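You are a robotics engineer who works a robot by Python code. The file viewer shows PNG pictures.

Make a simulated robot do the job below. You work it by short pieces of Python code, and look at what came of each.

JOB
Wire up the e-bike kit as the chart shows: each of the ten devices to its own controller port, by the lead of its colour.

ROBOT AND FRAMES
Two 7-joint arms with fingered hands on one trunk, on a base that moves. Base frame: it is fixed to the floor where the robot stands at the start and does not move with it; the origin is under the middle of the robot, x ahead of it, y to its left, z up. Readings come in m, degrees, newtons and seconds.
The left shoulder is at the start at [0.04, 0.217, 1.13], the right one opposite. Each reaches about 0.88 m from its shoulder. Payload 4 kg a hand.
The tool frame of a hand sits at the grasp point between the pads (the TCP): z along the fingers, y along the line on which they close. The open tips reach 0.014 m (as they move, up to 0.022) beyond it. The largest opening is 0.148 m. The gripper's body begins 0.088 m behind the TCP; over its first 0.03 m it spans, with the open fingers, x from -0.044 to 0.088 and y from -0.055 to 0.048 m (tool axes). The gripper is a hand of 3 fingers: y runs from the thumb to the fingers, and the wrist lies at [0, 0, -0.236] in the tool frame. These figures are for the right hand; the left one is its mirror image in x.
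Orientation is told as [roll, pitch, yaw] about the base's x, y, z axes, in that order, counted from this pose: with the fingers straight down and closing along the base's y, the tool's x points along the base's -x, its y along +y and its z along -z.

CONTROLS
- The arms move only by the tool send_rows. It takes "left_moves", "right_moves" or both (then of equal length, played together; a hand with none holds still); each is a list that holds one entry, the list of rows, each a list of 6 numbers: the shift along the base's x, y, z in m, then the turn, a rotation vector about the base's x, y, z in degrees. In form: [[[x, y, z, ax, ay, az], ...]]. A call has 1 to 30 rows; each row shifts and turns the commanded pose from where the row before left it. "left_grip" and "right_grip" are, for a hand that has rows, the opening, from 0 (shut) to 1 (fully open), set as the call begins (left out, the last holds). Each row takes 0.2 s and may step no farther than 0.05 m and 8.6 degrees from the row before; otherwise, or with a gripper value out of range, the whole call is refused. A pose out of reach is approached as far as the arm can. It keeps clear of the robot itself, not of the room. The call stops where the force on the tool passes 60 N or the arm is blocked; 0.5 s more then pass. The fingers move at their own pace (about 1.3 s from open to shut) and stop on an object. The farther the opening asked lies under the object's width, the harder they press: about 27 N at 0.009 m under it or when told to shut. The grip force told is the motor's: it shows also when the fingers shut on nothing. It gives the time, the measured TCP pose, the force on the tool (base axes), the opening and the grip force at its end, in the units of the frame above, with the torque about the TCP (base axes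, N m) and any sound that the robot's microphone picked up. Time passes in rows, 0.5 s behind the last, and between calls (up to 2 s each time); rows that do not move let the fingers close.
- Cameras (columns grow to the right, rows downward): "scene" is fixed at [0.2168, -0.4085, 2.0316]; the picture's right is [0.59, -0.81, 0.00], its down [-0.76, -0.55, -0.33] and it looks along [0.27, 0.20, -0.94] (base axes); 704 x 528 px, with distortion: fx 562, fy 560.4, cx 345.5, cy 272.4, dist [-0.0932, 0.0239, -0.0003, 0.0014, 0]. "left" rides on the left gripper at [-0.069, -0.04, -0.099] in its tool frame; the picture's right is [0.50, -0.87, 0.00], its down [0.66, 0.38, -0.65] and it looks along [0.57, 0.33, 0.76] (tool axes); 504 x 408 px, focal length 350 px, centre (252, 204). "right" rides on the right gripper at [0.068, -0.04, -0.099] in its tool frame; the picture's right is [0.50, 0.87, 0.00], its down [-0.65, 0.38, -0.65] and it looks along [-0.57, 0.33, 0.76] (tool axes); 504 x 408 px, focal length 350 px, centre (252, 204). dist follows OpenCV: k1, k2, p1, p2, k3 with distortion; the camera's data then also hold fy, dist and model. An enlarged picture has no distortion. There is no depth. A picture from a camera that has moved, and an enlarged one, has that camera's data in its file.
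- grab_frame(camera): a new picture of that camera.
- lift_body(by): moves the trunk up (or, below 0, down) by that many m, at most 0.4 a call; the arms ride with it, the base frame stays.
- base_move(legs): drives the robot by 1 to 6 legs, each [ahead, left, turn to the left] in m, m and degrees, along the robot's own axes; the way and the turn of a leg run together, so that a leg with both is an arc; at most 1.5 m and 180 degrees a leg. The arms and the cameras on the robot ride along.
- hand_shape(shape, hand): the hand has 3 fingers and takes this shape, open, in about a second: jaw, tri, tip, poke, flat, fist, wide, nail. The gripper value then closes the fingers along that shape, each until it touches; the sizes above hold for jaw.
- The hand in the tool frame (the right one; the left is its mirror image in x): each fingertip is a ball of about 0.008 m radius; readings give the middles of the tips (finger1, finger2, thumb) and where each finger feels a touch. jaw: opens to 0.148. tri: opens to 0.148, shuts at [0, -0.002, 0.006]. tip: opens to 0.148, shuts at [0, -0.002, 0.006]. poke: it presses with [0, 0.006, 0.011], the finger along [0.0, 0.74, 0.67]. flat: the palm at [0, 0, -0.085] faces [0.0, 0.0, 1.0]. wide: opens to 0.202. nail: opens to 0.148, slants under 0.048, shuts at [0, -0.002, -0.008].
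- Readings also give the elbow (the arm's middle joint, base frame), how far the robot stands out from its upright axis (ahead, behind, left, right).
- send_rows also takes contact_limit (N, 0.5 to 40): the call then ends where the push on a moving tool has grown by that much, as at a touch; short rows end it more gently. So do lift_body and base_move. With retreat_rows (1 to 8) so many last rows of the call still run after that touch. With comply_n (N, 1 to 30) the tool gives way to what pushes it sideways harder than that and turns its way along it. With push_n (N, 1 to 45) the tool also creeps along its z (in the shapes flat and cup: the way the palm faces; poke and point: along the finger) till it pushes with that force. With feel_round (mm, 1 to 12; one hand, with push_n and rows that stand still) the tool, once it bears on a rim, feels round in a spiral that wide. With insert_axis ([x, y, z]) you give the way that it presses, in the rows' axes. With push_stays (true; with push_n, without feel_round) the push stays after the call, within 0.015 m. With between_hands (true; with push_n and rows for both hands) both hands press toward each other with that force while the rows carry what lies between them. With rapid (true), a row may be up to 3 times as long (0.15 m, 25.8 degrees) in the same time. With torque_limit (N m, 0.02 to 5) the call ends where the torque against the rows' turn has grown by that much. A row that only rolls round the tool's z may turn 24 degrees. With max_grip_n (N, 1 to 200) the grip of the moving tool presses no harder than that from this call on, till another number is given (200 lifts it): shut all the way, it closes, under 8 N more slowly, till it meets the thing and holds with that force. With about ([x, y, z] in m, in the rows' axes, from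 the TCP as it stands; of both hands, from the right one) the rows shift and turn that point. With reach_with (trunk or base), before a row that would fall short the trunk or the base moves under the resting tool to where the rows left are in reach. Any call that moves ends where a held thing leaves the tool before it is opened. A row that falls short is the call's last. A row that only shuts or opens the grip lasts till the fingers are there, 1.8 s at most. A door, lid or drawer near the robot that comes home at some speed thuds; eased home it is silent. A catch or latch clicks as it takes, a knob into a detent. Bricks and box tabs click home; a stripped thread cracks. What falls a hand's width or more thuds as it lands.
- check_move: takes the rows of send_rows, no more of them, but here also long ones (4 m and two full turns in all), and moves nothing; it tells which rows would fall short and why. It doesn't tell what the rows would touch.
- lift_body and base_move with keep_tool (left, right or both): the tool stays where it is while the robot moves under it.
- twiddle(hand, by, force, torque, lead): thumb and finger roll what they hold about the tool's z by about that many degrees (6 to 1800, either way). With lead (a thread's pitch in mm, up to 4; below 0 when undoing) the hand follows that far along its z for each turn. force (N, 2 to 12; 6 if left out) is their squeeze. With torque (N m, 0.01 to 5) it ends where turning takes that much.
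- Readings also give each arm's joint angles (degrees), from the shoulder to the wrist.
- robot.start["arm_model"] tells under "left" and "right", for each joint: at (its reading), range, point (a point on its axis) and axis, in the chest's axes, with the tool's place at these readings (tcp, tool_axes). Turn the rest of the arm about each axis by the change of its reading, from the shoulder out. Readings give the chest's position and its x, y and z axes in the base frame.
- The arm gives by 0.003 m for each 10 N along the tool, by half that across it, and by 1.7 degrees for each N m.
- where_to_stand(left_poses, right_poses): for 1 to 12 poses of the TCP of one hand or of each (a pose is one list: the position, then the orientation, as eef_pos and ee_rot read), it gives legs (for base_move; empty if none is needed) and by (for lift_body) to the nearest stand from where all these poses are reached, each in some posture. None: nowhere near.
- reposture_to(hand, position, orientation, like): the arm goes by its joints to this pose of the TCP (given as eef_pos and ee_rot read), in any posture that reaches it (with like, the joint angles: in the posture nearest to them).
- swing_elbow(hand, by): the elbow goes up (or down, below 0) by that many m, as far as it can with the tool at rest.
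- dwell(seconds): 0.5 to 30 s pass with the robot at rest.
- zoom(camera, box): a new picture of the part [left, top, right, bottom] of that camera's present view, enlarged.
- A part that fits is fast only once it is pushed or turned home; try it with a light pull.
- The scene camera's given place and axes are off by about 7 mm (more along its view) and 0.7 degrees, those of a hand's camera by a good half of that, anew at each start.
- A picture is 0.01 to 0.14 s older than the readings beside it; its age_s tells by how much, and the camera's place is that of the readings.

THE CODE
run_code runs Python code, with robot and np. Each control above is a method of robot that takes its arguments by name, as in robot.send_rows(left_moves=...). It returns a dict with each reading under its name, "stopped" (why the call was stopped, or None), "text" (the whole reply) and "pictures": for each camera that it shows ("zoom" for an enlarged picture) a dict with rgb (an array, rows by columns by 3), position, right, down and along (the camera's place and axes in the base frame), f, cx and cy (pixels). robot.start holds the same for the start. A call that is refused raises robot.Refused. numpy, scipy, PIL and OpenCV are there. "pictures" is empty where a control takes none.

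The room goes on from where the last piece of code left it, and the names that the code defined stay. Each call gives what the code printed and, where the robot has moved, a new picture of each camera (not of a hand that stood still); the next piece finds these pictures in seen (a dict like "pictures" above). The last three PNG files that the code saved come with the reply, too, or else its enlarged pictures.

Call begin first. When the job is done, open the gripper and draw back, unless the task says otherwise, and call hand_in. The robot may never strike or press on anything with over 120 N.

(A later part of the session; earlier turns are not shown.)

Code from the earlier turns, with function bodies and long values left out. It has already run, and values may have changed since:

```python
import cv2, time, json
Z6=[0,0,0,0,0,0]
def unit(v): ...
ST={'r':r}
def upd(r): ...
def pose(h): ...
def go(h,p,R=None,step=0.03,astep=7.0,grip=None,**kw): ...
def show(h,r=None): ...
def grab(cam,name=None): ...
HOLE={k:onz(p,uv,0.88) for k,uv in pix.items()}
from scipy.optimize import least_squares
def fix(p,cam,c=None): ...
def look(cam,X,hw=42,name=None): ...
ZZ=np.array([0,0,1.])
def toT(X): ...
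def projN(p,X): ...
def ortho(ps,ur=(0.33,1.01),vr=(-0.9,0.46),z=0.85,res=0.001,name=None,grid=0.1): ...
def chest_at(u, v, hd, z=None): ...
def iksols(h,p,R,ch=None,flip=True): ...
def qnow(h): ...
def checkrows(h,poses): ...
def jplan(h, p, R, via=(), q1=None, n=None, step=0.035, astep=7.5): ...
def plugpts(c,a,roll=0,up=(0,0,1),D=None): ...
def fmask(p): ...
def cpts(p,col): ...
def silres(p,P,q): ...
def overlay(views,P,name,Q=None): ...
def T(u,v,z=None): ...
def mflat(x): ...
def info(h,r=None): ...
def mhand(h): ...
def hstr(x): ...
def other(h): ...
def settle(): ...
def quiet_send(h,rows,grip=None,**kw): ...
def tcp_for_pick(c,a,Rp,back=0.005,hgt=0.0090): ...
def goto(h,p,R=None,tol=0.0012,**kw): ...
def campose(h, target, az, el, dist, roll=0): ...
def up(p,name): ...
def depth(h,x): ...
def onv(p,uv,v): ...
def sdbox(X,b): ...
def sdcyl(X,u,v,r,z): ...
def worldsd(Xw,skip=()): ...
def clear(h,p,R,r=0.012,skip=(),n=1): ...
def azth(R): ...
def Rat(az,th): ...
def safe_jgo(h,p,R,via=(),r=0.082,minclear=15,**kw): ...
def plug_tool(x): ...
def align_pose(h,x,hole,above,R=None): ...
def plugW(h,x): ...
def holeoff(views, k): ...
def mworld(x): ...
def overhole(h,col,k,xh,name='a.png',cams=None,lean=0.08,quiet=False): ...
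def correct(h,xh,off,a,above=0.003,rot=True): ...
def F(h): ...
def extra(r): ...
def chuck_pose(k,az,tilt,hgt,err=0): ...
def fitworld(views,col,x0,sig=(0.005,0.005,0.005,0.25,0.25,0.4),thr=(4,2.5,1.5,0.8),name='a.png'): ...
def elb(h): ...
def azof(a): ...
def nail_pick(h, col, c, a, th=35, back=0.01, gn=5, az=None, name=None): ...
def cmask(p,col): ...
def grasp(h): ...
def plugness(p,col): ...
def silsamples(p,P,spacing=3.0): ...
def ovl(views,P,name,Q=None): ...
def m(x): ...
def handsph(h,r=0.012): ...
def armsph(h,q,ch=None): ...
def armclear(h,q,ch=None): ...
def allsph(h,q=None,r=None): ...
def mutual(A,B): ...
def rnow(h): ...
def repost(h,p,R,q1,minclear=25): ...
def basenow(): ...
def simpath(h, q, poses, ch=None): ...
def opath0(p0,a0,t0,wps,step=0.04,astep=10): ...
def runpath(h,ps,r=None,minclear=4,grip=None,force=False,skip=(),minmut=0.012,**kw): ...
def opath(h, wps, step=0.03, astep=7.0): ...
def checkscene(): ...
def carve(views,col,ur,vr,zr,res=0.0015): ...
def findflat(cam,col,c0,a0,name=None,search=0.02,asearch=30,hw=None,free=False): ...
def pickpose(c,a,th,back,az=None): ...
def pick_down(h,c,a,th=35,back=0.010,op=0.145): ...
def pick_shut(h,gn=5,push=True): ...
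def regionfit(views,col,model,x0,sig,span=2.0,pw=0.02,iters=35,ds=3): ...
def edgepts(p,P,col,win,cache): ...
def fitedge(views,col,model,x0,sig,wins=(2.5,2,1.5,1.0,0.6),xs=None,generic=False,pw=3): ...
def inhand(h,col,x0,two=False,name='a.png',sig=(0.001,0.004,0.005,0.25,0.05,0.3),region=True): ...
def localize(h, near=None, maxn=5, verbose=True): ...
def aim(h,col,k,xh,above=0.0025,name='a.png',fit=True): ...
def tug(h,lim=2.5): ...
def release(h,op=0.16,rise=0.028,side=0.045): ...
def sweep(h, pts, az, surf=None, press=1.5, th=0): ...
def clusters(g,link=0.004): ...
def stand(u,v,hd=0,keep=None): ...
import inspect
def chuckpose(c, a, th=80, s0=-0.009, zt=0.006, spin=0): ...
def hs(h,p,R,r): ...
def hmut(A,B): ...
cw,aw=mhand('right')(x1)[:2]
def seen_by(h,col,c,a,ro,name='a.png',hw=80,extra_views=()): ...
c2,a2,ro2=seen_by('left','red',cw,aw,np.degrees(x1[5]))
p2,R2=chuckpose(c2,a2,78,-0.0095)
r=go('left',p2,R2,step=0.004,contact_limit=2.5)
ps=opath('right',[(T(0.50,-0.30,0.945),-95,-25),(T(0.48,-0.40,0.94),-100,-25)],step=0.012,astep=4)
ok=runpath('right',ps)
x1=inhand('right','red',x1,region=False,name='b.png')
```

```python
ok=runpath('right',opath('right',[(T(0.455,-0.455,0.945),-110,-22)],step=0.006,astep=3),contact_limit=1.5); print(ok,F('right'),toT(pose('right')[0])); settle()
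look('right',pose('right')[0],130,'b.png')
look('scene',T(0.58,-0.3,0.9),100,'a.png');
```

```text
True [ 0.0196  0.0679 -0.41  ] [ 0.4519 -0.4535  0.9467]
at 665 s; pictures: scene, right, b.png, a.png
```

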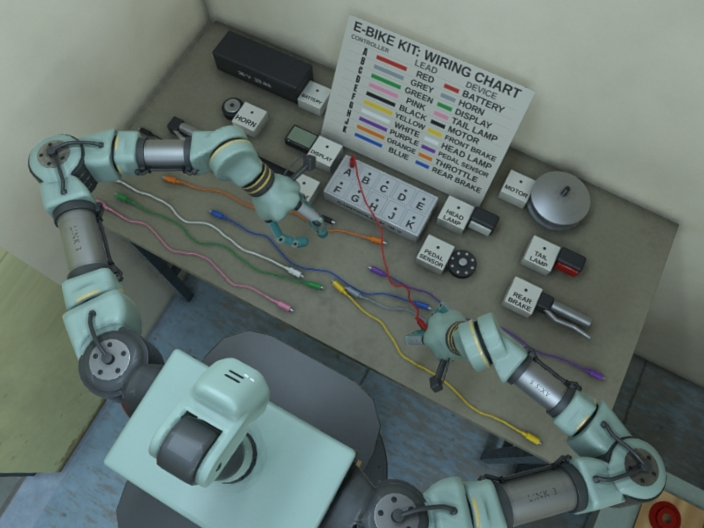

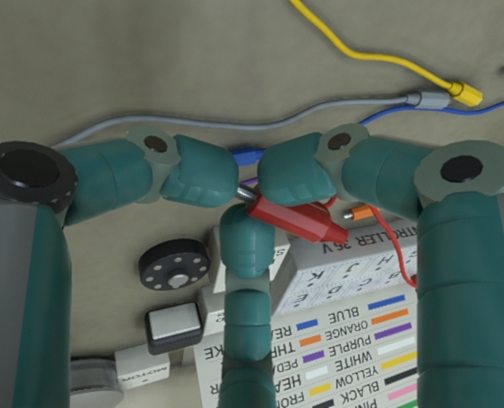

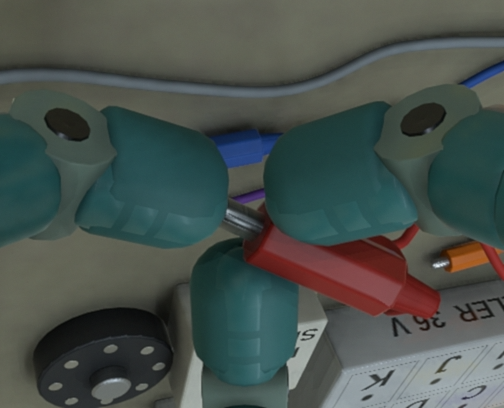

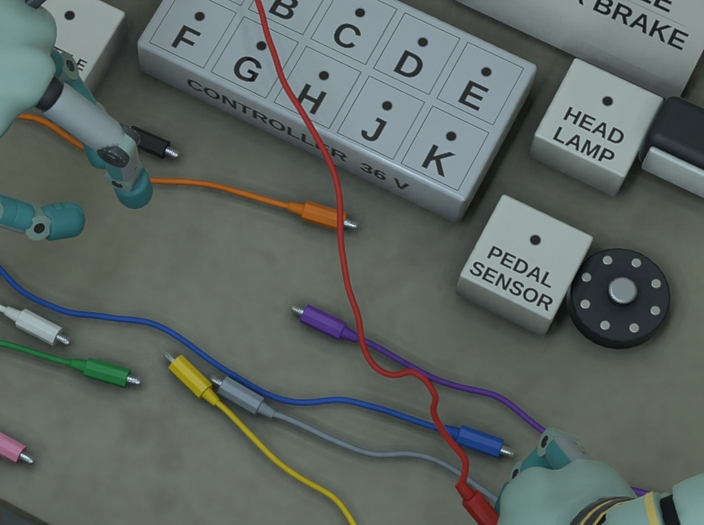

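```python
ok=runpath('right',opath('right',[(T(0.44,-0.485,0.955),-110,-22)],step=0.006,astep=3),contact_limit=1.2); print(ok,F('right'),toT(pose('right')[0])); settle()
x1=inhand('right','red',x1,region=False,name='b.png'); grasp('right')
cw,aw=mhand('right')(x1)[:2]
p2,R2=chuckpose(cw,aw,75,-0.0095); print(azth(R2))
ps2=opath('left',[(p2-aw*0.10+[0,0,0.03],*azth(R2)),(p2-aw*0.025,*azth(R2))],step=0.02)
print(simpath('left',qnow('left'),ps2))
ok=runpath('left',ps2,grip=0.22,r=0.03); print(ok)
c2,a2,ro2=seen_by('left','red',cw,aw,np.degrees(x1[5]))
```

```text
True [ 0.5433 -0.0864 -0.21  ] [ 0.4433 -0.4856  0.9559]
c(mm) [-0.7 14.3 -5.2] th 0.9 side -2.1 roll -11 err 0.04 [72] good 104
gap 0.011 gf 5.1 tips [[12.8, 5.8, -7.9], [-13.2, 5.8, -8.5], [0.0, -13.1, -9.1]] touch [[6.5, 6.4, -6.9], [-6.4, 5.8, -6.6], [-1.3, -7.0, -6.8]]
(np.float64(252.6550430386979), np.float64(52.20478649048277))
(np.float64(24.1), array([  98.2724,   13.6477, -122.8695,  103.6179,  -29.9547,   19.704 ,  -80.0335]), (160, 'lwall', 2))
True
seen by left shift (axial,side,up) [1.4 0.5 1. ] turn [-0.6 -1.1] err 0.06 [39] good 80
at 674 s; pictures: scene, right, left, b.png, a.png
```

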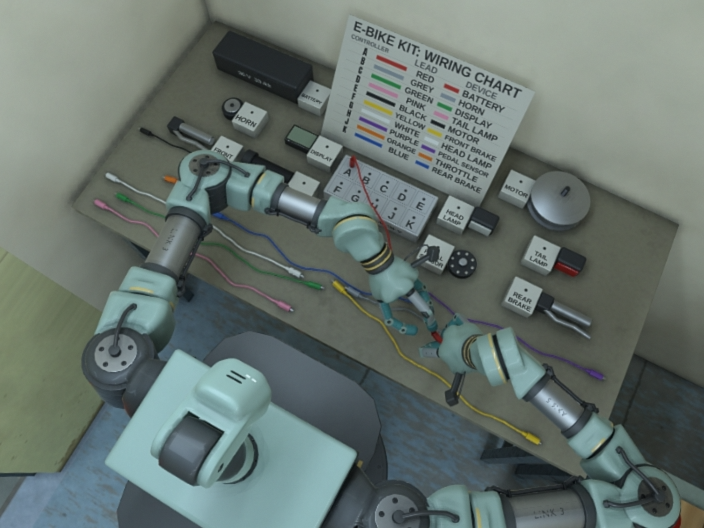

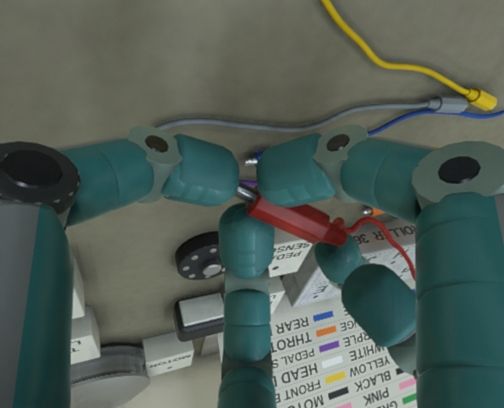

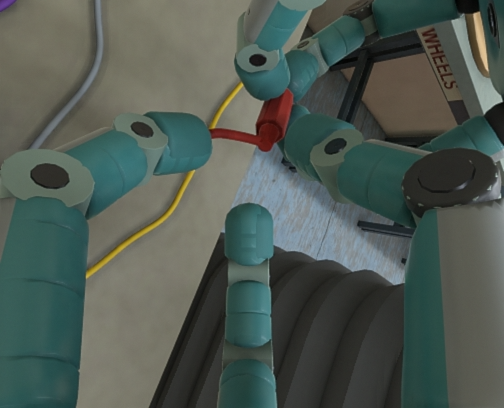

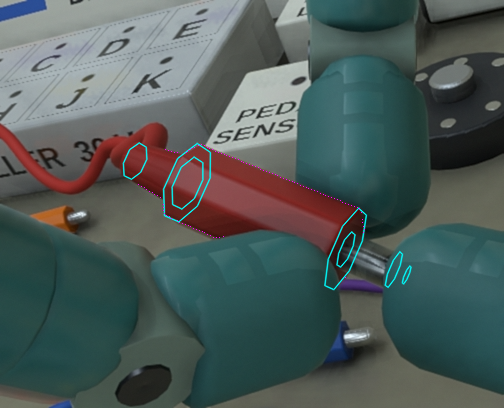

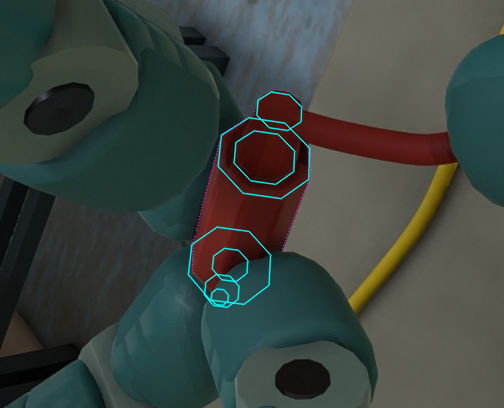

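```python
p2,R2=chuckpose(c2,a2,75,-0.0095)
r=go('left',p2,R2,step=0.004,contact_limit=2.5); settle(); print(extra(r),(pose('left')[0]-p2).round(4),F('left'),F('right'))
look('left',c2,100,'b.png')
r=quiet_send('left',[Z6]*7,grip=0.0,max_grip_n=5); print(extra(r)); grasp('left'); grasp('right'); print(F('left'),F('right'))
look('left',c2,100,'a.png');
```

```text
[] [ 0.0016 -0.0011 -0.0003] [0.1582 1.341  0.4   ] [ 0.2244 -1.0616 -0.96  ]
[]
gap 0.0097 gf 3.8 tips [[-7.2, 6.3, 5.2], [11.9, 7.1, 5.6], [0.6, -14.0, 5.5]] touch [[-2.0, 2.7, 5.5], [6.9, 2.3, 4.6], [1.6, -8.8, 5.9]]
gap 0.01 gf 5.4 tips [[12.0, 4.4, -8.5], [-12.2, 7.0, -8.0], [0.7, -11.7, -9.4]] touch [[5.5, 6.0, -4.9], [-6.6, 6.4, -3.4], [0.3, -5.0, -5.6]]
[1.0151 1.4024 0.33  ] [-0.1374 -0.5462 -0.43  ]
at 681 s; pictures: scene, left, b.png, a.png
```

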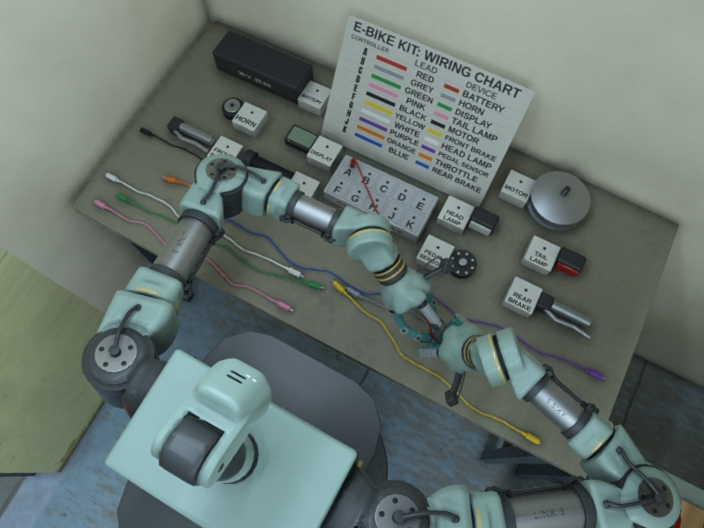

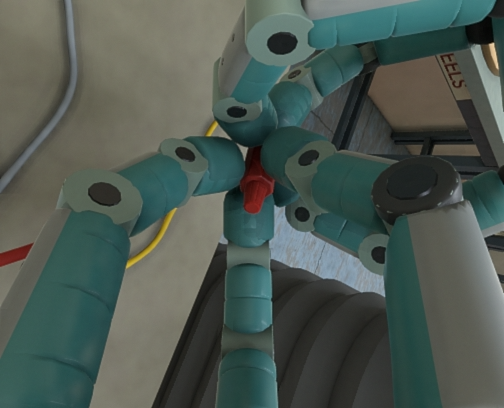

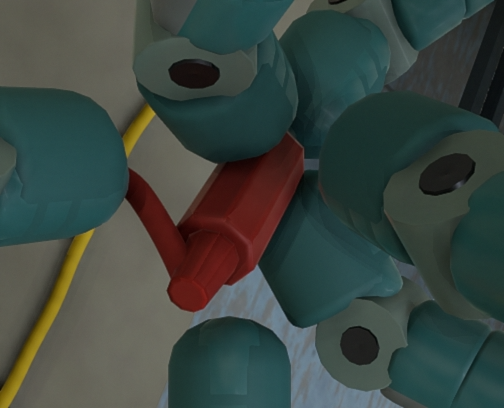

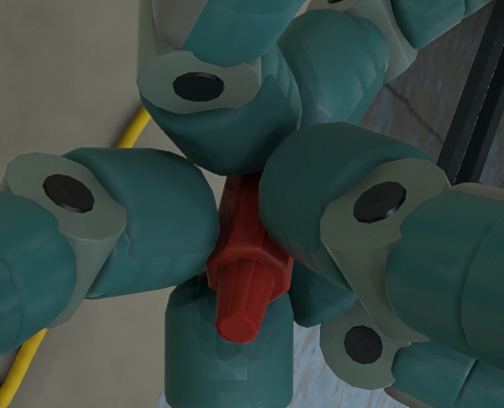

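```python
look('right',c2,120,'b.png'); look('scene',c2,58,'a.png'); look('scene',HOLE['A'],58,'c.png');
```

```text
at 681 s; pictures: b.png, a.png, c.png
```

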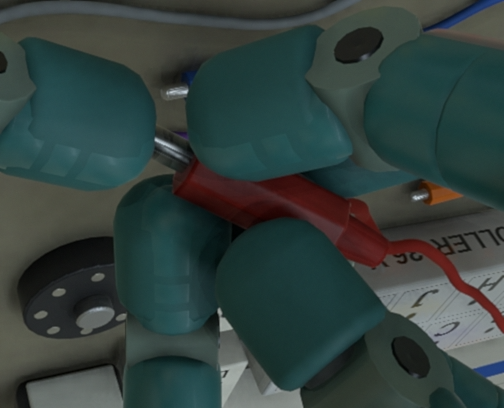

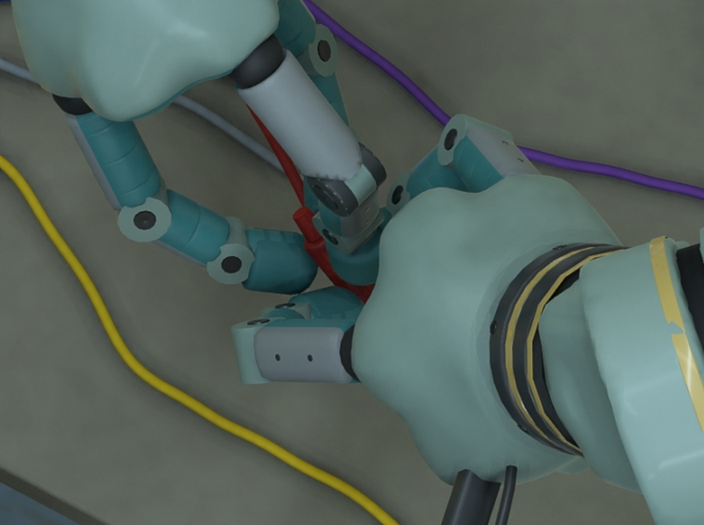

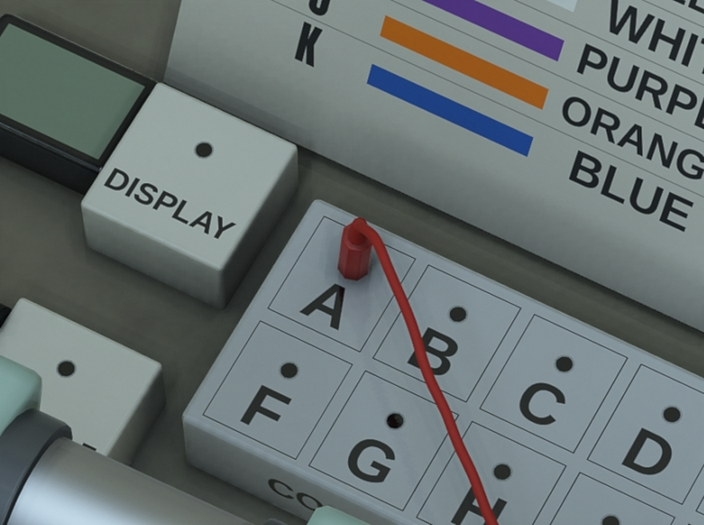

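```python
r=quiet_send('left',[Z6]*3,grip=0.0,max_grip_n=8); grasp('left')
r=quiet_send('right',[Z6]*3,grip=0.16); grasp('left')
pr,Rr=pose('right')
r=go('right',pr+a2*0.02-Rr[:,2]*0.004,step=0.005); r=go('right',pr+a2*0.07-Rr[:,2]*0.04,step=0.015); print(F('left'))
r=go('left',pose('left')[0]+T(0.03,0.035,0.015),step=0.008); settle(); print(F('left'),extra(r)); grasp('left')
xh=inhand('left','red',[0.002,-0.003,0.0155,np.radians(80),0,0],two=True,name='a.png',sig=(0.0015,0.003,0.004,0.15,0.12,0.3)); depth('left',xh)
```

```text
gap 0.0093 gf 5.6 tips [[-5.2, 6.7, 5.9], [11.4, 5.9, 6.4], [0.6, -14.0, 5.5]] touch [[-2.2, 2.3, 5.3], [7.2, 1.8, 5.2], [1.2, -8.9, 6.6]]
gap 0.0089 gf 5.5 tips [[-5.2, 6.7, 5.9], [11.4, 5.9, 6.4], [0.7, -14.8, 6.2]] touch [[-2.5, 0.4, 5.0], [7.2, 2.5, 4.4], [1.0, -8.7, 6.6]]
[ 0.9485 -0.4363  0.2   ]
[0.1043 0.1671 0.14  ] []
gap 0.0089 gf 5.1 tips [[-5.2, 6.7, 5.9], [11.4, 5.9, 6.4], [0.7, -14.8, 6.2]] touch [[-1.5, 1.3, 4.7], [7.4, 2.0, 4.8], [0.9, -8.5, 6.9]]
c(mm) [ 1.5 -3.8 12.7] th 83.9 side -2.0 roll -10 err 0.11 [24, 27] good 77
tips rel plug: axial -7.6, off-axis -9.3 touch [array([-8.5, -4. ]), array([-8.5, -4.3])]
at 690 s; pictures: scene, right, left, a.png
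```

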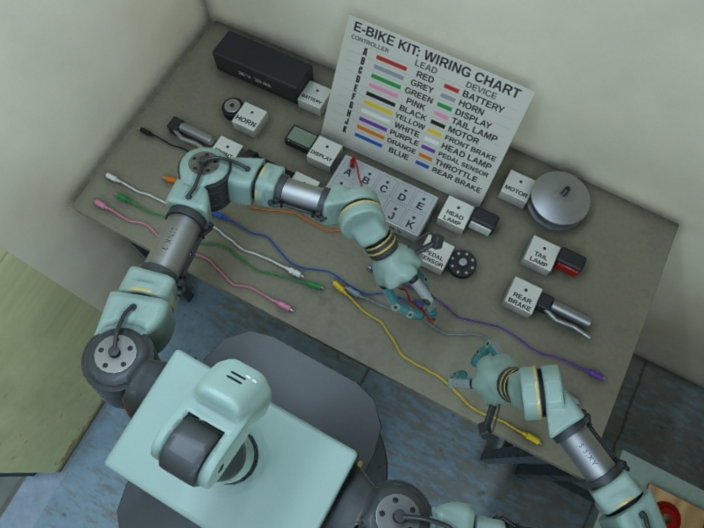

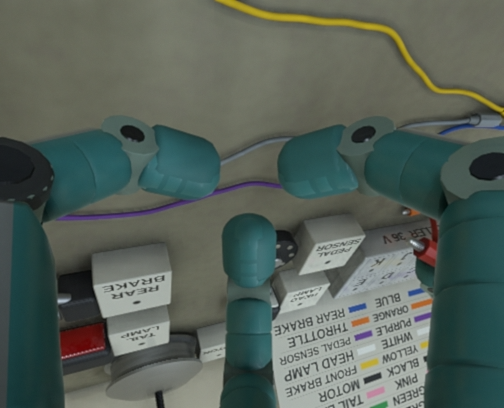

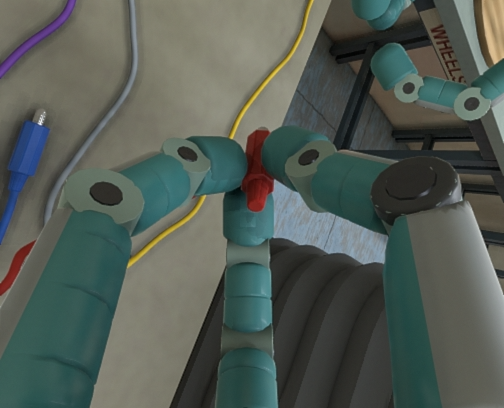

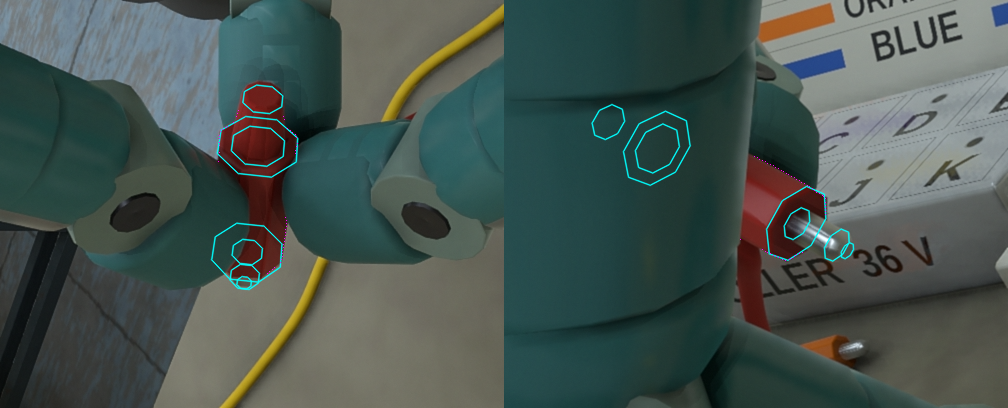

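```python
ps=opath('left',[(T(0.52,-0.27,0.97),-90,10),(T(0.53,-0.22,0.97),-70,-5)],step=0.012,astep=4)
ok=runpath('left',ps); print(ok); grasp('left')
r=quiet_send('left',[Z6]*5,grip=0.0,max_grip_n=14); print(extra(r)); grasp('left')
t,aw=plugW('left',xh)
pc,Rc=campose('right',t+[0,0,0.015],75,15,0.21)
quiet_send('right',[Z6]*4,grip=0.4)
print(toT(pc),azth(Rc), clear('right',pc,Rc,0.04))
ok=safe_jgo('right',pc,Rc,r=0.04); print(ok)
xa=inhand('left','red',xh,two=False,name='b.png',sig=(0.0015,0.003,0.004,0.15,0.12,0.3),region=False)
xh=inhand('left','red',xh,two=True,name='a.png',sig=(0.0015,0.003,0.004,0.15,0.12,0.3),region=False); depth('left',xh)
```

```text
True
gap 0.0089 gf 6.0 tips [[-5.2, 6.7, 5.9], [11.4, 5.9, 6.4], [0.7, -14.8, 6.2]] touch [[-2.2, 0.5, 4.8], [6.7, 2.1, 5.7], [1.1, -8.9, 7.0]]
[]
gap 0.0077 gf 9.1 tips [[-5.2, 6.7, 5.9], [11.4, 5.9, 6.4], [0.7, -14.5, 6.4]] touch [[-2.4, 0.8, 4.8], [7.4, 1.6, 6.4], [1.2, -9.5, 7.4]]
[ 0.5094 -0.3043  0.964 ] (np.float64(-49.66459821950531), np.float64(-21.416628730356624)) [(88.1, 'pedal', 'th_1')]
PATH REFUSED (79.8, 'table', 'th_0') mutual 0.001 every row is in reach
False
c(mm) [ 2.8 -1.1 13.3] th 86.0 side 0.5 roll -16 err 0.03 [17] good 30
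c(mm) [ 2.8 -2.1 13.7] th 81.7 side -0.6 roll -12 err 0.07 [14, 0] good 21
tips rel plug: axial -8.6, off-axis -7.2 touch [array([-8.8, -2.2]), array([-8.8, -3. ])]
at 699 s; pictures: scene, right, left, b.png, a.png
```

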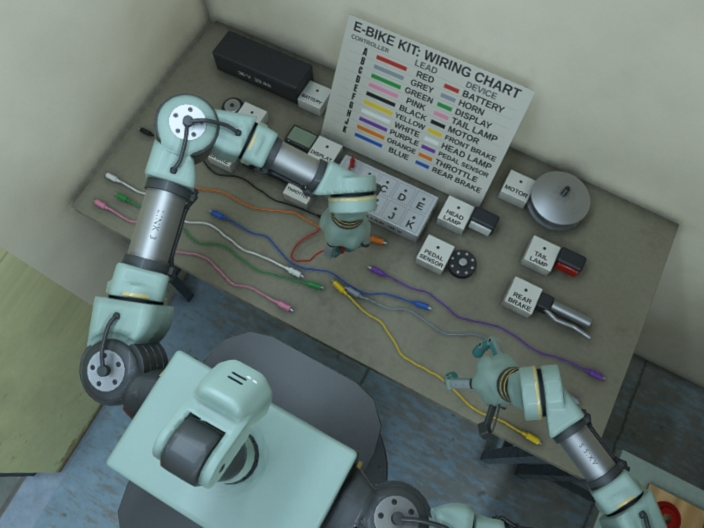

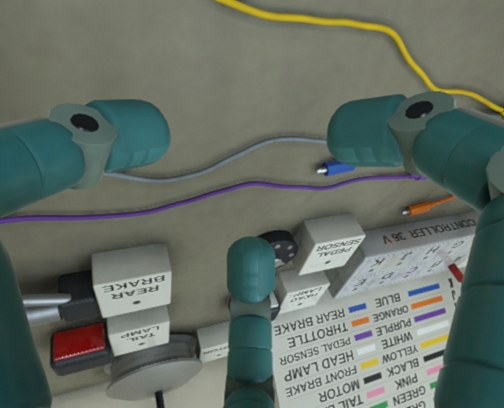

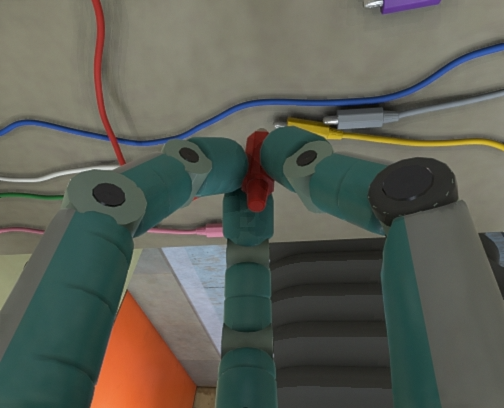

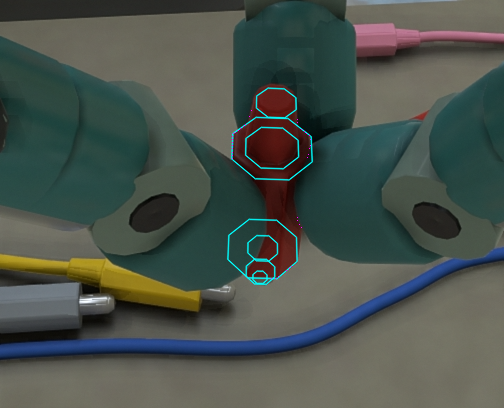

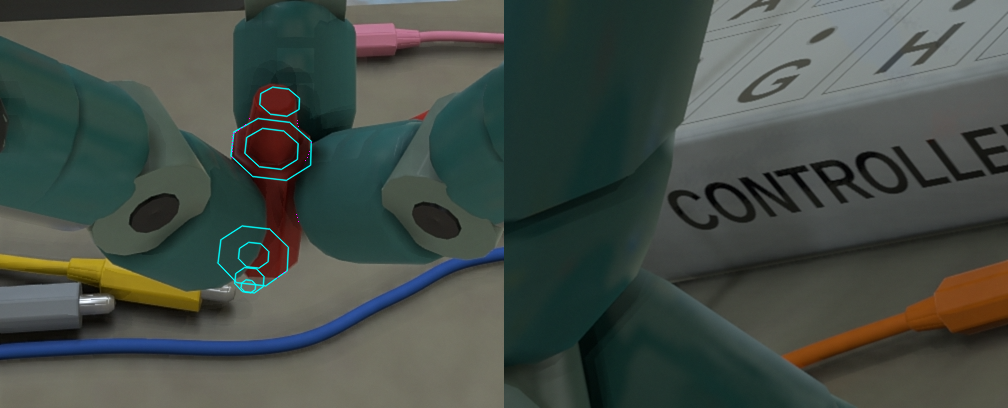

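```python
pc,Rc=campose('right',t+[0,0,0.015],75,12,0.25)
ok=safe_jgo('right',pc,Rc,r=0.04); print(ok)
xh=inhand('left','red',xa,two=True,name='a.png',sig=(0.0015,0.003,0.004,0.15,0.12,0.3),region=False); depth('left',xh)
```

```text
True
c(mm) [ 2.9 -2.3 16.2] th 84.6 side -2.7 roll -15 err 0.03 [26, 1] good 42
tips rel plug: axial -10.8, off-axis -7.6 touch [array([-11. ,  -1.9]), array([-10.8,  -3.3])]
at 703 s; pictures: scene, right, a.png
```

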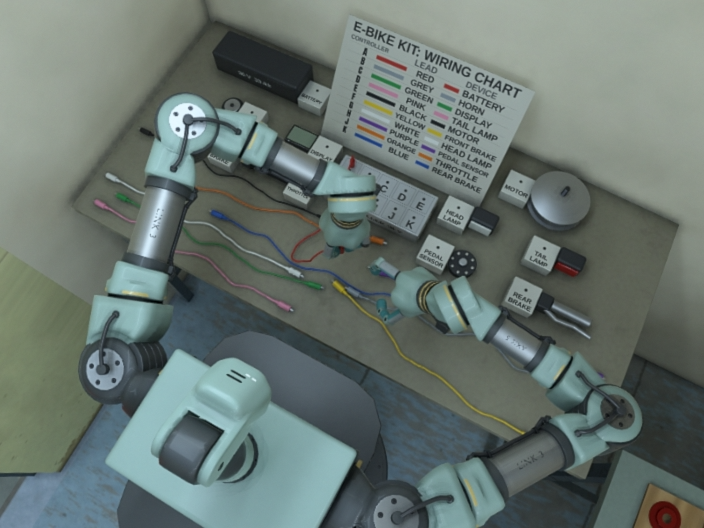

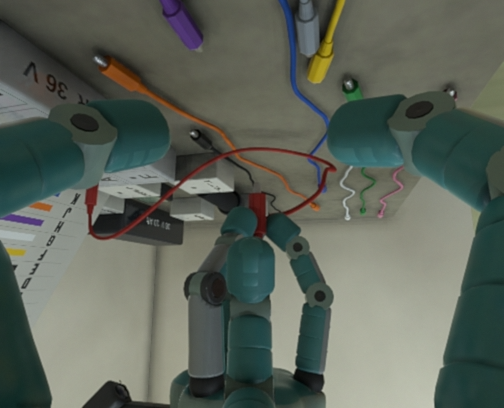

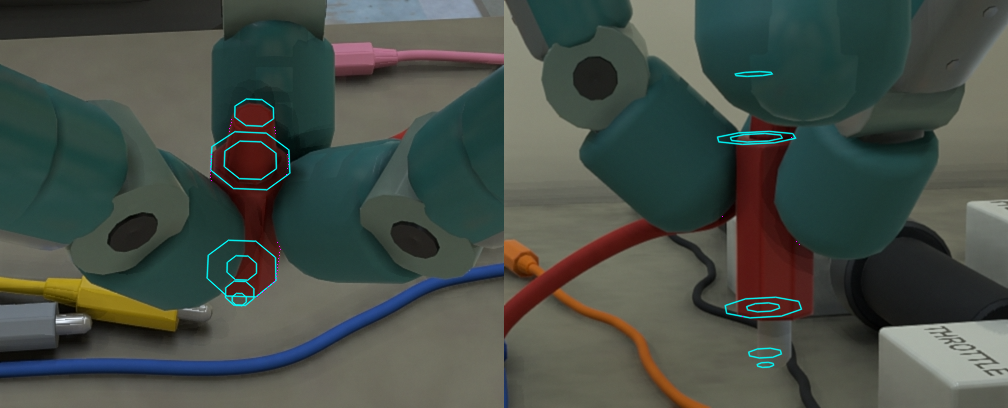

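```python
def shifted(p,d): q=dict(p); q['position']=p['position']-d; return q
def wmap(p,col):
    pl=plugness(p,col); m=(cmask(p,col)>0) if pl is None else (pl>0.6)
    f=cv2.dilate(fmask(p),np.ones((5,5),np.uint8))>0
    return np.where(m,1.0,np.where(f,0.1,-1.0)).astype(np.float32)
def coarse_shift(p,col,P,rng=0.005):
    w=wmap(p,col); im=np.zeros(w.shape,np.uint8)
    for ks in (('front','back'),('boot0','boot1')):
        cv2.fillConvexPoly(im,cv2.convexHull(np.clip(projN(p,np.vstack([P[k] for k in ks]))[0],-5000,5000).astype(np.int32)),1)
    dep=(P['front'].mean(0)-p['position'])@p['along']; s=p['f']/dep; n=int(rng*s)
    ring=cv2.dilate(im,np.ones((9,9),np.uint8))-im; t=im.astype(np.float32)-0.7*ring
    sc=cv2.matchTemplate(cv2.copyMakeBorder(w,n,n,n,n,cv2.BORDER_CONSTANT,value=0),t,cv2.TM_CCORR)/max(1,im.sum())
    yy,xx=np.mgrid[-n:n+1,-n:n+1]; sc=sc-0.03*(xx**2+yy**2)/(0.003*s)**2
    j,i=np.unravel_index(sc.argmax(),sc.shape); return (p['right']*(i-n)+p['down']*(j-n))/s
def fit2(views,col,model,x0,sig,offs,wins=(1.5,1.2,0.9,0.6),xs=None,pw=3,more=None):
    # offs: per view None, or the first guess of that camera's own offset
    nx=len(x0); iv=[i for i,o in enumerate(offs) if o is not None]
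    X0=np.r_[x0,np.zeros(3*len(iv))]; S=np.r_[sig,np.full(3*len(iv),0.003)]; X=np.r_[x0 if xs is None else xs,np.concatenate([offs[i] for i in iv]+[np.zeros(0)])]
    caches=[{} for _ in views]
    def vs(X): return [shifted(p,X[nx+3*iv.index(i):nx+3*iv.index(i)+3]) if i in iv else p for i,p in enumerate(views)]
    for wmm in wins:
        m_=model(X[:nx]); P=plugpts(*m_); sc=[p['f']/((m_[0]-p['position'])@p['along'])/1000 for p in views]
        Q=[edgepts(p,P,col,max(2.5,wmm*s),ca) for p,s,ca in zip(vs(X),sc,caches)]
        adj=np.concatenate([q[:,2] for q in Q]+[np.zeros(1)])>0
        def raw(XX):
            P=plugpts(*model(XX[:nx])); return np.concatenate([(silres(p,P,q[:,:2])-0.5)/s for p,q,s in zip(vs(XX),Q,sc) if len(q)]+[np.zeros(1)])
        def res(d):
            XX=X0+d*S; e=raw(XX)/0.2; r_=np.sign(e)*np.sqrt(2*np.log1p(e*e/2))
            return np.r_[np.where(adj&(e<0),0.25*r_,r_),d*pw,more(XX[:nx]) if more else []]
        so=least_squares(res,(X-X0)/S,max_nfev=25,x_scale=1.0); X=X0+so.x*S
    e=raw(X); ST['good']=int((np.abs(e)<0.2).sum())
    return X[:nx],float(np.abs(e[~adj]).mean()),[int((q[:,2]==0).sum()) for q in Q],Q,vs(X),X[nx:]
def touches(h,n=4):
    L=[]
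    for i in range(n):
        t=settle().get(h+'_touch') or []
        if len(t)==3 and all(k is not None and not isinstance(k,str) for k in t): L.append(t)
    return np.mean(L,0) if L else None
def inhand2(h,col,x0,cam2=None,name='a.png',sig=(0.002,0.002,0.003,0.1,0.08,0.3),nt=2,rad=0.0052):
    tc=touches(h,nt); m=mhand(h); x0=np.array(x0,float); c=m(x0)[0]
    views=[look(h,c,80)]; offs=[None]
    if cam2:
        po=fix(grab(cam2),cam2); d=(c-po['position'])@po['along']
        views.append(look(cam2,c,max(42 if cam2!='scene' else 58,min(90,0.04*350/d)))); offs.append(coarse_shift(views[1],col,plugpts(*m(x0))))
    def more(x):
        if tc is None: return []
        c_,a_=plug_tool(x); d=tc-c_; r_=np.linalg.norm(d-np.outer(d@a_,a_),axis=1); return (r_-r_.mean())/0.0005*2
    x,e,n,Q,vv,off=fit2(views,col,m,x0,sig,offs,more=more); c_,a_=plug_tool(x)
    print(hstr(x),'tip',np.round((c_+a_*0.0235)*1000,1),'err',round(e,2),n,'good',ST['good'],'off2',np.round(off*1000,1),'grip at %.1f'%(((tc-c_)@a_).mean()*1000) if tc is not None else 'no 3 touches')
    if name: ovl(vv,plugpts(*m(x)),name,Q)
    return x
xo=inhand2('left','red',[0.002,-0.003,0.0155,np.radians(80),0,0],None,'b.png')
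xh=inhand2('left','red',xo,'right','a.png')
```

```text
c(mm) [ 2.  -2.9 15.5] th 85.5 side -0.4 roll 27 tip [ 1.9 -4.8 39. ] err 0.07 [39] good 57 off2 [] grip at -9.8
Traceback (most recent call last):
  File "code120", line 53, in <module>
    xh=inhand2('left','red',xo,'right','a.png')
  File "code120", line 44, in inhand2
    views.append(look(cam2,c,max(42 if cam2!='scene' else 58,min(90,0.04*350/d)))); offs.append(coarse_shift(views[1],col,plugpts(*m(x0))))
                                                                                                ~~~~~~~~~~~~^^^^^^^^^^^^^^^^^^^^^^^^^^^^^^
  File "code120", line 12, in coarse_shift
    sc=cv2.matchTemplate(cv2.copyMakeBorder(w,n,n,n,n,cv2.BORDER_CONSTANT,value=0),t,cv2.TM_CCORR)/max(1,im.sum())
       ~~~~~~~~~~~~~~~~~^^^^^^^^^^^^^^^^^^^^^^^^^^^^^^^^^^^^^^^^^^^^^^^^^^^^^^^^^^^^^^^^^^^^^^^^^^
cv2.error: OpenCV(4.12.0) /io/opencv/modules/imgproc/src/templmatch.cpp:1168: error: (-215:Assertion failed) (depth == CV_8U || depth == CV_32F) && type == _templ.type() && _img.dims() <= 2 in function 'matchTemplate'
at 705 s; pictures: scene, b.png
```

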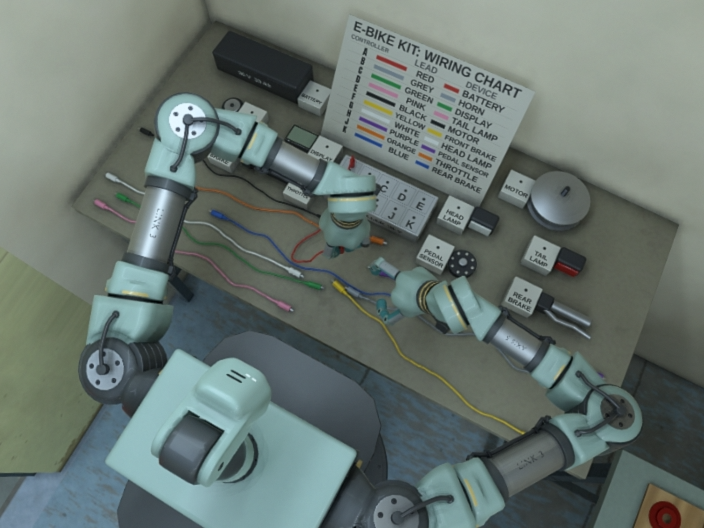

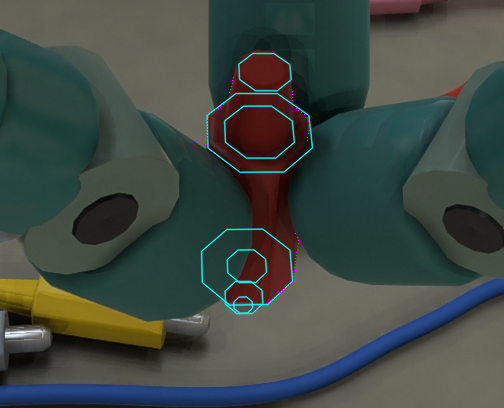

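```python
src=inspect.getsource(coarse_shift).replace("t=im.astype(np.float32)-0.7*ring","t=(im.astype(np.float32)-0.7*ring).astype(np.float32)")
exec(src)
xh=inhand2('left','red',xo,'right','a.png')
```

```text
c(mm) [ 2.2 -2.8 15.8] th 85.8 side -0.8 roll 30 tip [ 1.9 -4.5 39.2] err 0.06 [35, 69] good 139 off2 [ 1.5 -0.5 -0.7] grip at -9.8
at 706 s; pictures: scene, a.png
```

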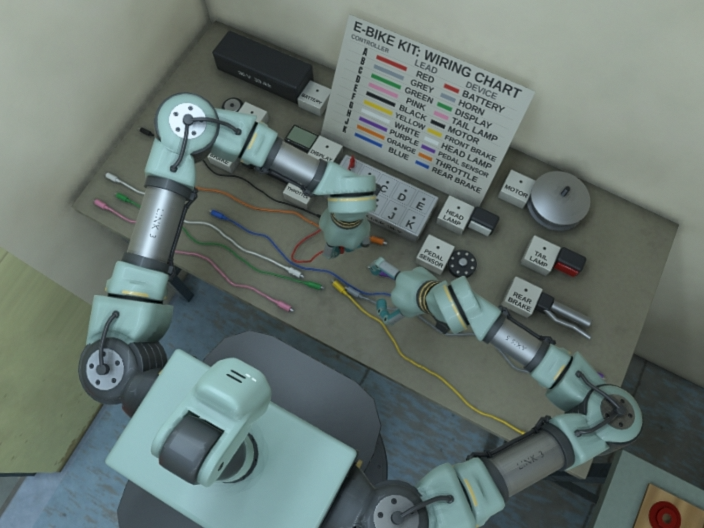

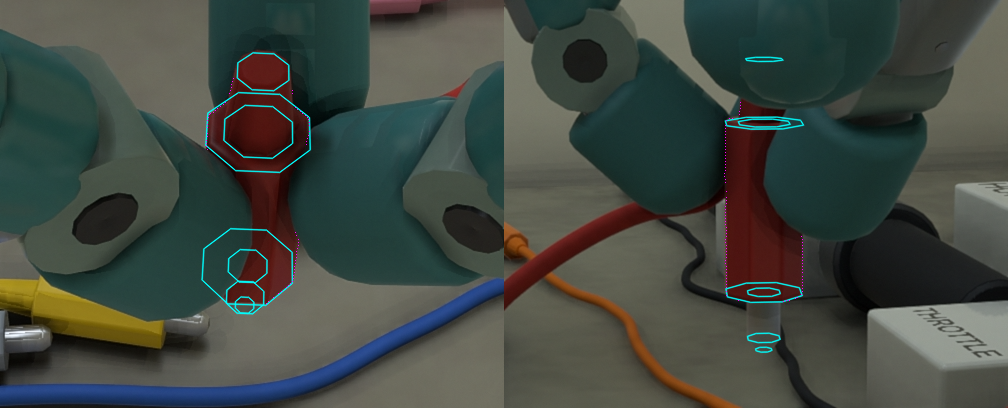

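```python
def inspose(x,k,az,above=0.0):
    return align_pose('left',x,HOLE[k],above,R=Rat(az,0))
for az_ in range(-180,180,15):
    p_,R_=inspose(xh,'battery',az_,-0.0099)
    print(az_,clear('left',p_,R_,0.013,skip=('battery',),n=2),clear('left',p_,R_,0.02,skip=('battery',),n=1))
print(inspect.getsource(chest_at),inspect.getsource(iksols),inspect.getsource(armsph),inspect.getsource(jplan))
```

```text
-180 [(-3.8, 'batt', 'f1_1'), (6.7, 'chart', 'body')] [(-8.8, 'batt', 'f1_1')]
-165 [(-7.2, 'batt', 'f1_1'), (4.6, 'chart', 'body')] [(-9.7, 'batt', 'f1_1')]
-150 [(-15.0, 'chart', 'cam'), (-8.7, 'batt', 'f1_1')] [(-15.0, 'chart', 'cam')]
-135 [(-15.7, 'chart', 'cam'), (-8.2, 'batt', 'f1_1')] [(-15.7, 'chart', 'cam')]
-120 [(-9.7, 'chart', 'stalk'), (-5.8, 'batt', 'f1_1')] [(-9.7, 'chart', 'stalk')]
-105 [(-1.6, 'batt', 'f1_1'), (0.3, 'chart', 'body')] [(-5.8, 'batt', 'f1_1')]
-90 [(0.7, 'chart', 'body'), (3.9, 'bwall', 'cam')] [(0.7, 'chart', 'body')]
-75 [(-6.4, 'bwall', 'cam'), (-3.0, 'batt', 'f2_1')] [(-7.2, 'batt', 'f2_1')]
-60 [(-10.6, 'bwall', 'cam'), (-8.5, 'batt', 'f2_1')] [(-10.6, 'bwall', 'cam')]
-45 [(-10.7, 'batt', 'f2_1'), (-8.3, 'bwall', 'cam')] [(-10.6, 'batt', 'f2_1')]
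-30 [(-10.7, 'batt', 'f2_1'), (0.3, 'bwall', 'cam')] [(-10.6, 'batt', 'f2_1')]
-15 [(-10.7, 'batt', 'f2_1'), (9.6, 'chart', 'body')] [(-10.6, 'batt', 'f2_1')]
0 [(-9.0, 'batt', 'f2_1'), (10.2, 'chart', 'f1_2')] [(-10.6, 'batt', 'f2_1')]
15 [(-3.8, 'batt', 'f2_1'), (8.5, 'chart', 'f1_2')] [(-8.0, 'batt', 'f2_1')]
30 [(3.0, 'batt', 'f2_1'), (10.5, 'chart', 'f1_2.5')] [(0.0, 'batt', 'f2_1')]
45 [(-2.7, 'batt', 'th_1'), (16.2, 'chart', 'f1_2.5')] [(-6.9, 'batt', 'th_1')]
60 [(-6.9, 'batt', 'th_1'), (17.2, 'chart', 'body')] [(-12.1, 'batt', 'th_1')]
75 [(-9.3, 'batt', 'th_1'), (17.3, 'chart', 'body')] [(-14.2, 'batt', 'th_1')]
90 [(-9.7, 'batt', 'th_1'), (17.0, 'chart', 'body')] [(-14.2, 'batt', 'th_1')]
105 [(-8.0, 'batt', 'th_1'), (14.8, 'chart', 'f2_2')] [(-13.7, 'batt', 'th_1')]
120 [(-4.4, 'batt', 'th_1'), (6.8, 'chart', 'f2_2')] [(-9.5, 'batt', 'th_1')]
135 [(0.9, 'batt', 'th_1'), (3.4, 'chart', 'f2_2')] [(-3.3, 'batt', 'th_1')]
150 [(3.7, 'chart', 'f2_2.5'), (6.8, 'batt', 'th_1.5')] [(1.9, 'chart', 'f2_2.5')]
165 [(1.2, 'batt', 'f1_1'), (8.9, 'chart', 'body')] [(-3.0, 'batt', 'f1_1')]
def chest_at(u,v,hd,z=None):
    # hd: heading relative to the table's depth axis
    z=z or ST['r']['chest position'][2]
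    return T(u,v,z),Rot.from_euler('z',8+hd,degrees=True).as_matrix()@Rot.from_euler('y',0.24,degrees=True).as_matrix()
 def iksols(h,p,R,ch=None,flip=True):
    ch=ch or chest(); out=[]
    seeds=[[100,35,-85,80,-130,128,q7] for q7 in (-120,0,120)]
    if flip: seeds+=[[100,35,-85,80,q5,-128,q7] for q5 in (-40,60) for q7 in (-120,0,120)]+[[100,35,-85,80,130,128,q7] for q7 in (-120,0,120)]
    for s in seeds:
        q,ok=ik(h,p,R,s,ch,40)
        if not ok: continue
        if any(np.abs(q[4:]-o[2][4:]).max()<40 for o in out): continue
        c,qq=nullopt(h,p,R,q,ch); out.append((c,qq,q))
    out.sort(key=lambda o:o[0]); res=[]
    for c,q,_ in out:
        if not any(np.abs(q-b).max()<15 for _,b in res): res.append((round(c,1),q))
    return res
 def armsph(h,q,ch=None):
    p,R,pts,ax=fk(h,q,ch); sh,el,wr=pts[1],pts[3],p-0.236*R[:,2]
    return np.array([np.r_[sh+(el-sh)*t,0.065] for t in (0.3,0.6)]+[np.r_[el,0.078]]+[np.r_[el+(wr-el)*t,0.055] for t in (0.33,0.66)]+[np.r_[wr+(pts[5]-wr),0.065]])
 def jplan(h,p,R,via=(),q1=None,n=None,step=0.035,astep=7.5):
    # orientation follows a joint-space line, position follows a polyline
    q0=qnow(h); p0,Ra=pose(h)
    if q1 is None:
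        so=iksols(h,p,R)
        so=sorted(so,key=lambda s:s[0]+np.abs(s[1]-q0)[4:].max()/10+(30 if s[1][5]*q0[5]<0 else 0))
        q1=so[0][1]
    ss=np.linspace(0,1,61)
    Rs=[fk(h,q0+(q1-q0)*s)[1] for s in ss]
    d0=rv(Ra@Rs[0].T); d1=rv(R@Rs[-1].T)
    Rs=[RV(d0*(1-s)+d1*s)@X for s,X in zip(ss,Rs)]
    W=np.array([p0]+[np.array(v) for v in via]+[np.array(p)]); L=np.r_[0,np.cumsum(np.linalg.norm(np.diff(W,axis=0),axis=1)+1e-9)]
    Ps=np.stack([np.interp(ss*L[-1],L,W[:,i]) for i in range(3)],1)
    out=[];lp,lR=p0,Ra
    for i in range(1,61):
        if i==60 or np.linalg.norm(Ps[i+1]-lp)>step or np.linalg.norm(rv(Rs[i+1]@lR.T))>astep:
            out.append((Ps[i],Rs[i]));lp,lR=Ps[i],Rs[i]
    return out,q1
at 706 s; pictures: none, as the robot has not moved
```

```python
print(basenow(),ST['r']['chest position'],ST['r']['stands out'],ST['r']['trunk travel left (down, up)'])
ps_=[fix(grab('scene'),'scene')]
ortho(ps_,ur=(-0.15,0.45),vr=(-0.7,0.1),z=1.10,res=0.001,name='a.png',grid=0.05);
for hd in (-30,-45,-60,-75):
  for vc in (-0.2,-0.1,0.0):
    ch=chest_at(0.09,vc,hd); o=[]
    for az_ in (30,150):
        p_,R_=inspose(xh,'battery',az_,-0.0099); so=iksols('left',p_,R_,ch,flip=False)
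        o.append([(s[0],s[1].round(0).tolist(),armclear('left',s[1],ch)[:2]) for s in so[:1]])
    print(hd,vc,o)
```

```text
(np.float64(0.07061031056962726), np.float64(-0.30449033488973143), -0.5) [0.1209, -0.2895, 1.2329] [0.565, 0.276, 0.383, 0.507] [-0.405, 0.101]
-30 -0.2 [[], []]
-30 -0.1 [[], []]
-30 0.0 [[], []]
-45 -0.2 [[], [(np.float64(0.8), [91.0, 71.0, -120.0, 39.0, -89.0, 81.0, 136.0], (37, 'chart'))]]
-45 -0.1 [[(np.float64(1.7), [87.0, 56.0, -122.0, 23.0, -83.0, 93.0, 10.0], (27, 'chart'))], [(np.float64(1.3), [93.0, 65.0, -119.0, 47.0, -93.0, 80.0, 151.0], (37, 'chart'))]]
-45 0.0 [[(np.float64(5.8), [78.0, 45.0, -73.0, 17.0, -130.0, 105.0, 13.0], (27, 'chart'))], [(np.float64(2.7), [70.0, 55.0, -64.0, 44.0, -137.0, 101.0, 150.0], (37, 'chart'))]]
-60 -0.2 [[(np.float64(1.1), [82.0, 85.0, -121.0, 26.0, -80.0, 92.0, -2.0], (27, 'chart'))], [(np.float64(0.1), [-39.0, 107.0, -41.0, 49.0, -23.0, 60.0, 120.0], (37, 'chart'))]]
-60 -0.1 [[(np.float64(0.8), [94.0, 85.0, -119.0, 44.0, -93.0, 89.0, 19.0], (27, 'chart'))], [(np.float64(0.0), [-41.0, 110.0, -25.0, 59.0, -42.0, 55.0, 143.0], (37, 'chart'))]]
-60 0.0 [[(np.float64(0.8), [94.0, 76.0, -120.0, 47.0, -92.0, 87.0, 30.0], (27, 'chart'))], [(np.float64(4.1), [27.0, 74.0, -18.0, 60.0, -142.0, 106.0, 152.0], (37, 'chart'))]]
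-75 -0.2 [[], [(np.float64(0.1), [28.0, 103.0, -120.0, 45.0, -12.0, 62.0, 109.0], (37, 'chart'))]]
-75 -0.1 [[(np.float64(0.1), [-9.0, 102.0, -80.0, 46.0, -18.0, 70.0, -3.0], (27, 'chart'))], [(np.float64(0.0), [7.0, 107.0, -87.0, 60.0, -24.0, 52.0, 130.0], (37, 'chart'))]]
-75 0.0 [[(np.float64(0.0), [-37.0, 109.0, -52.0, 54.0, -14.0, 64.0, 7.0], (27, 'chart'))], [(np.float64(0.0), [-15.0, 109.0, -59.0, 66.0, -32.0, 48.0, 146.0], (37, 'chart'))]]
at 706 s; pictures: a.png
```

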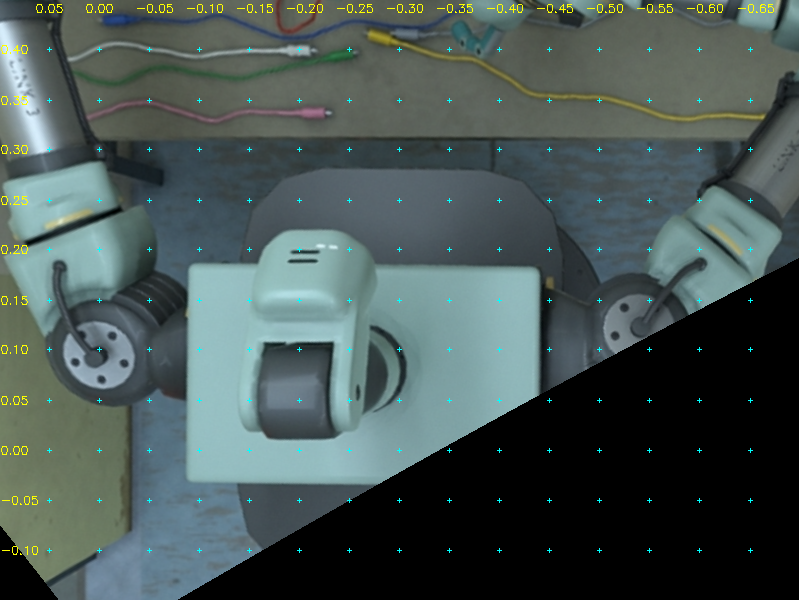

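```python
def stand(u,v,hd=0,keep=None,turnfirst=False):
    x,y,h0=ST['r']['robot x, y, heading']; d=T(u,v,0)-[x,y,0]; dh=float(hd+8-h0)
    hh=h0+dh if (turnfirst and abs(dh)>0.8) else h0; c_,s_=np.cos(np.radians(hh)),np.sin(np.radians(hh))
    tr=[float(d[0]*c_+d[1]*s_),float(-d[0]*s_+d[1]*c_),0.0]
    legs=([tr] if np.hypot(*tr[:2])>0.004 else [])+([[0.0,0.0,dh]] if abs(dh)>0.8 else [])
    if turnfirst: legs=legs[::-1]
    if legs:
        r=upd(robot.base_move(legs=legs,**({'keep_tool':keep} if keep else {})))
        if r['stopped']: print('BASE STOPPED',r['stopped'])
        if extra(r): print(extra(r))
    settle(); print('base',np.round(basenow(),3))
ok=runpath('right',opath('right',[(T(0.48,-0.48,1.05),-40,-10),(T(0.44,-0.62,1.10),-20,0)])); print(ok,elb('right'))
ok=runpath('left',opath('left',[(T(0.60,-0.22,1.02),-45,-4)],step=0.015,astep=4)); print(ok); grasp('left')
stand(0.07,-0.304,-55,keep='left'); show('left'); print(elb('left'),elb('right'),toT(pose('left')[0]),toT(pose('right')[0])); grasp('left')
```

```text
True [ 0.2625 -0.8437  1.3174]
True
gap 0.0077 gf 10.1 tips [[-5.2, 6.7, 5.9], [11.4, 5.9, 6.4], [0.7, -14.5, 6.4]] touch [[-1.8, 1.4, 4.7], [6.5, 1.6, 6.0], [0.4, -8.7, 6.8]]
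base [  0.073  -0.303 -53.   ]
left pos [0.6168, -0.1159, 1.0202] rot [3.8, 0.1, 55.1] F [-0.21, -0.31, -0.28] gap 0.0077 gf 9.7 q [130.2, 105.5, -115.9, 130.2, -141.2, 140.7, -16.4] elb [0.5176, 0.1214, 1.177]
[0.5295 0.0482 1.177 ] [-0.2386 -0.7804  1.3179] [ 0.5947 -0.2006  1.0202] [ 0.0425 -0.7869  1.1006]
gap 0.0077 gf 9.7 tips [[-5.2, 6.7, 5.9], [11.4, 5.9, 6.4], [0.7, -14.5, 6.4]] touch [[-2.5, 1.6, 4.6], [7.5, 2.1, 5.7], [0.9, -8.6, 6.8]]
at 720 s; pictures: scene, right, left
```

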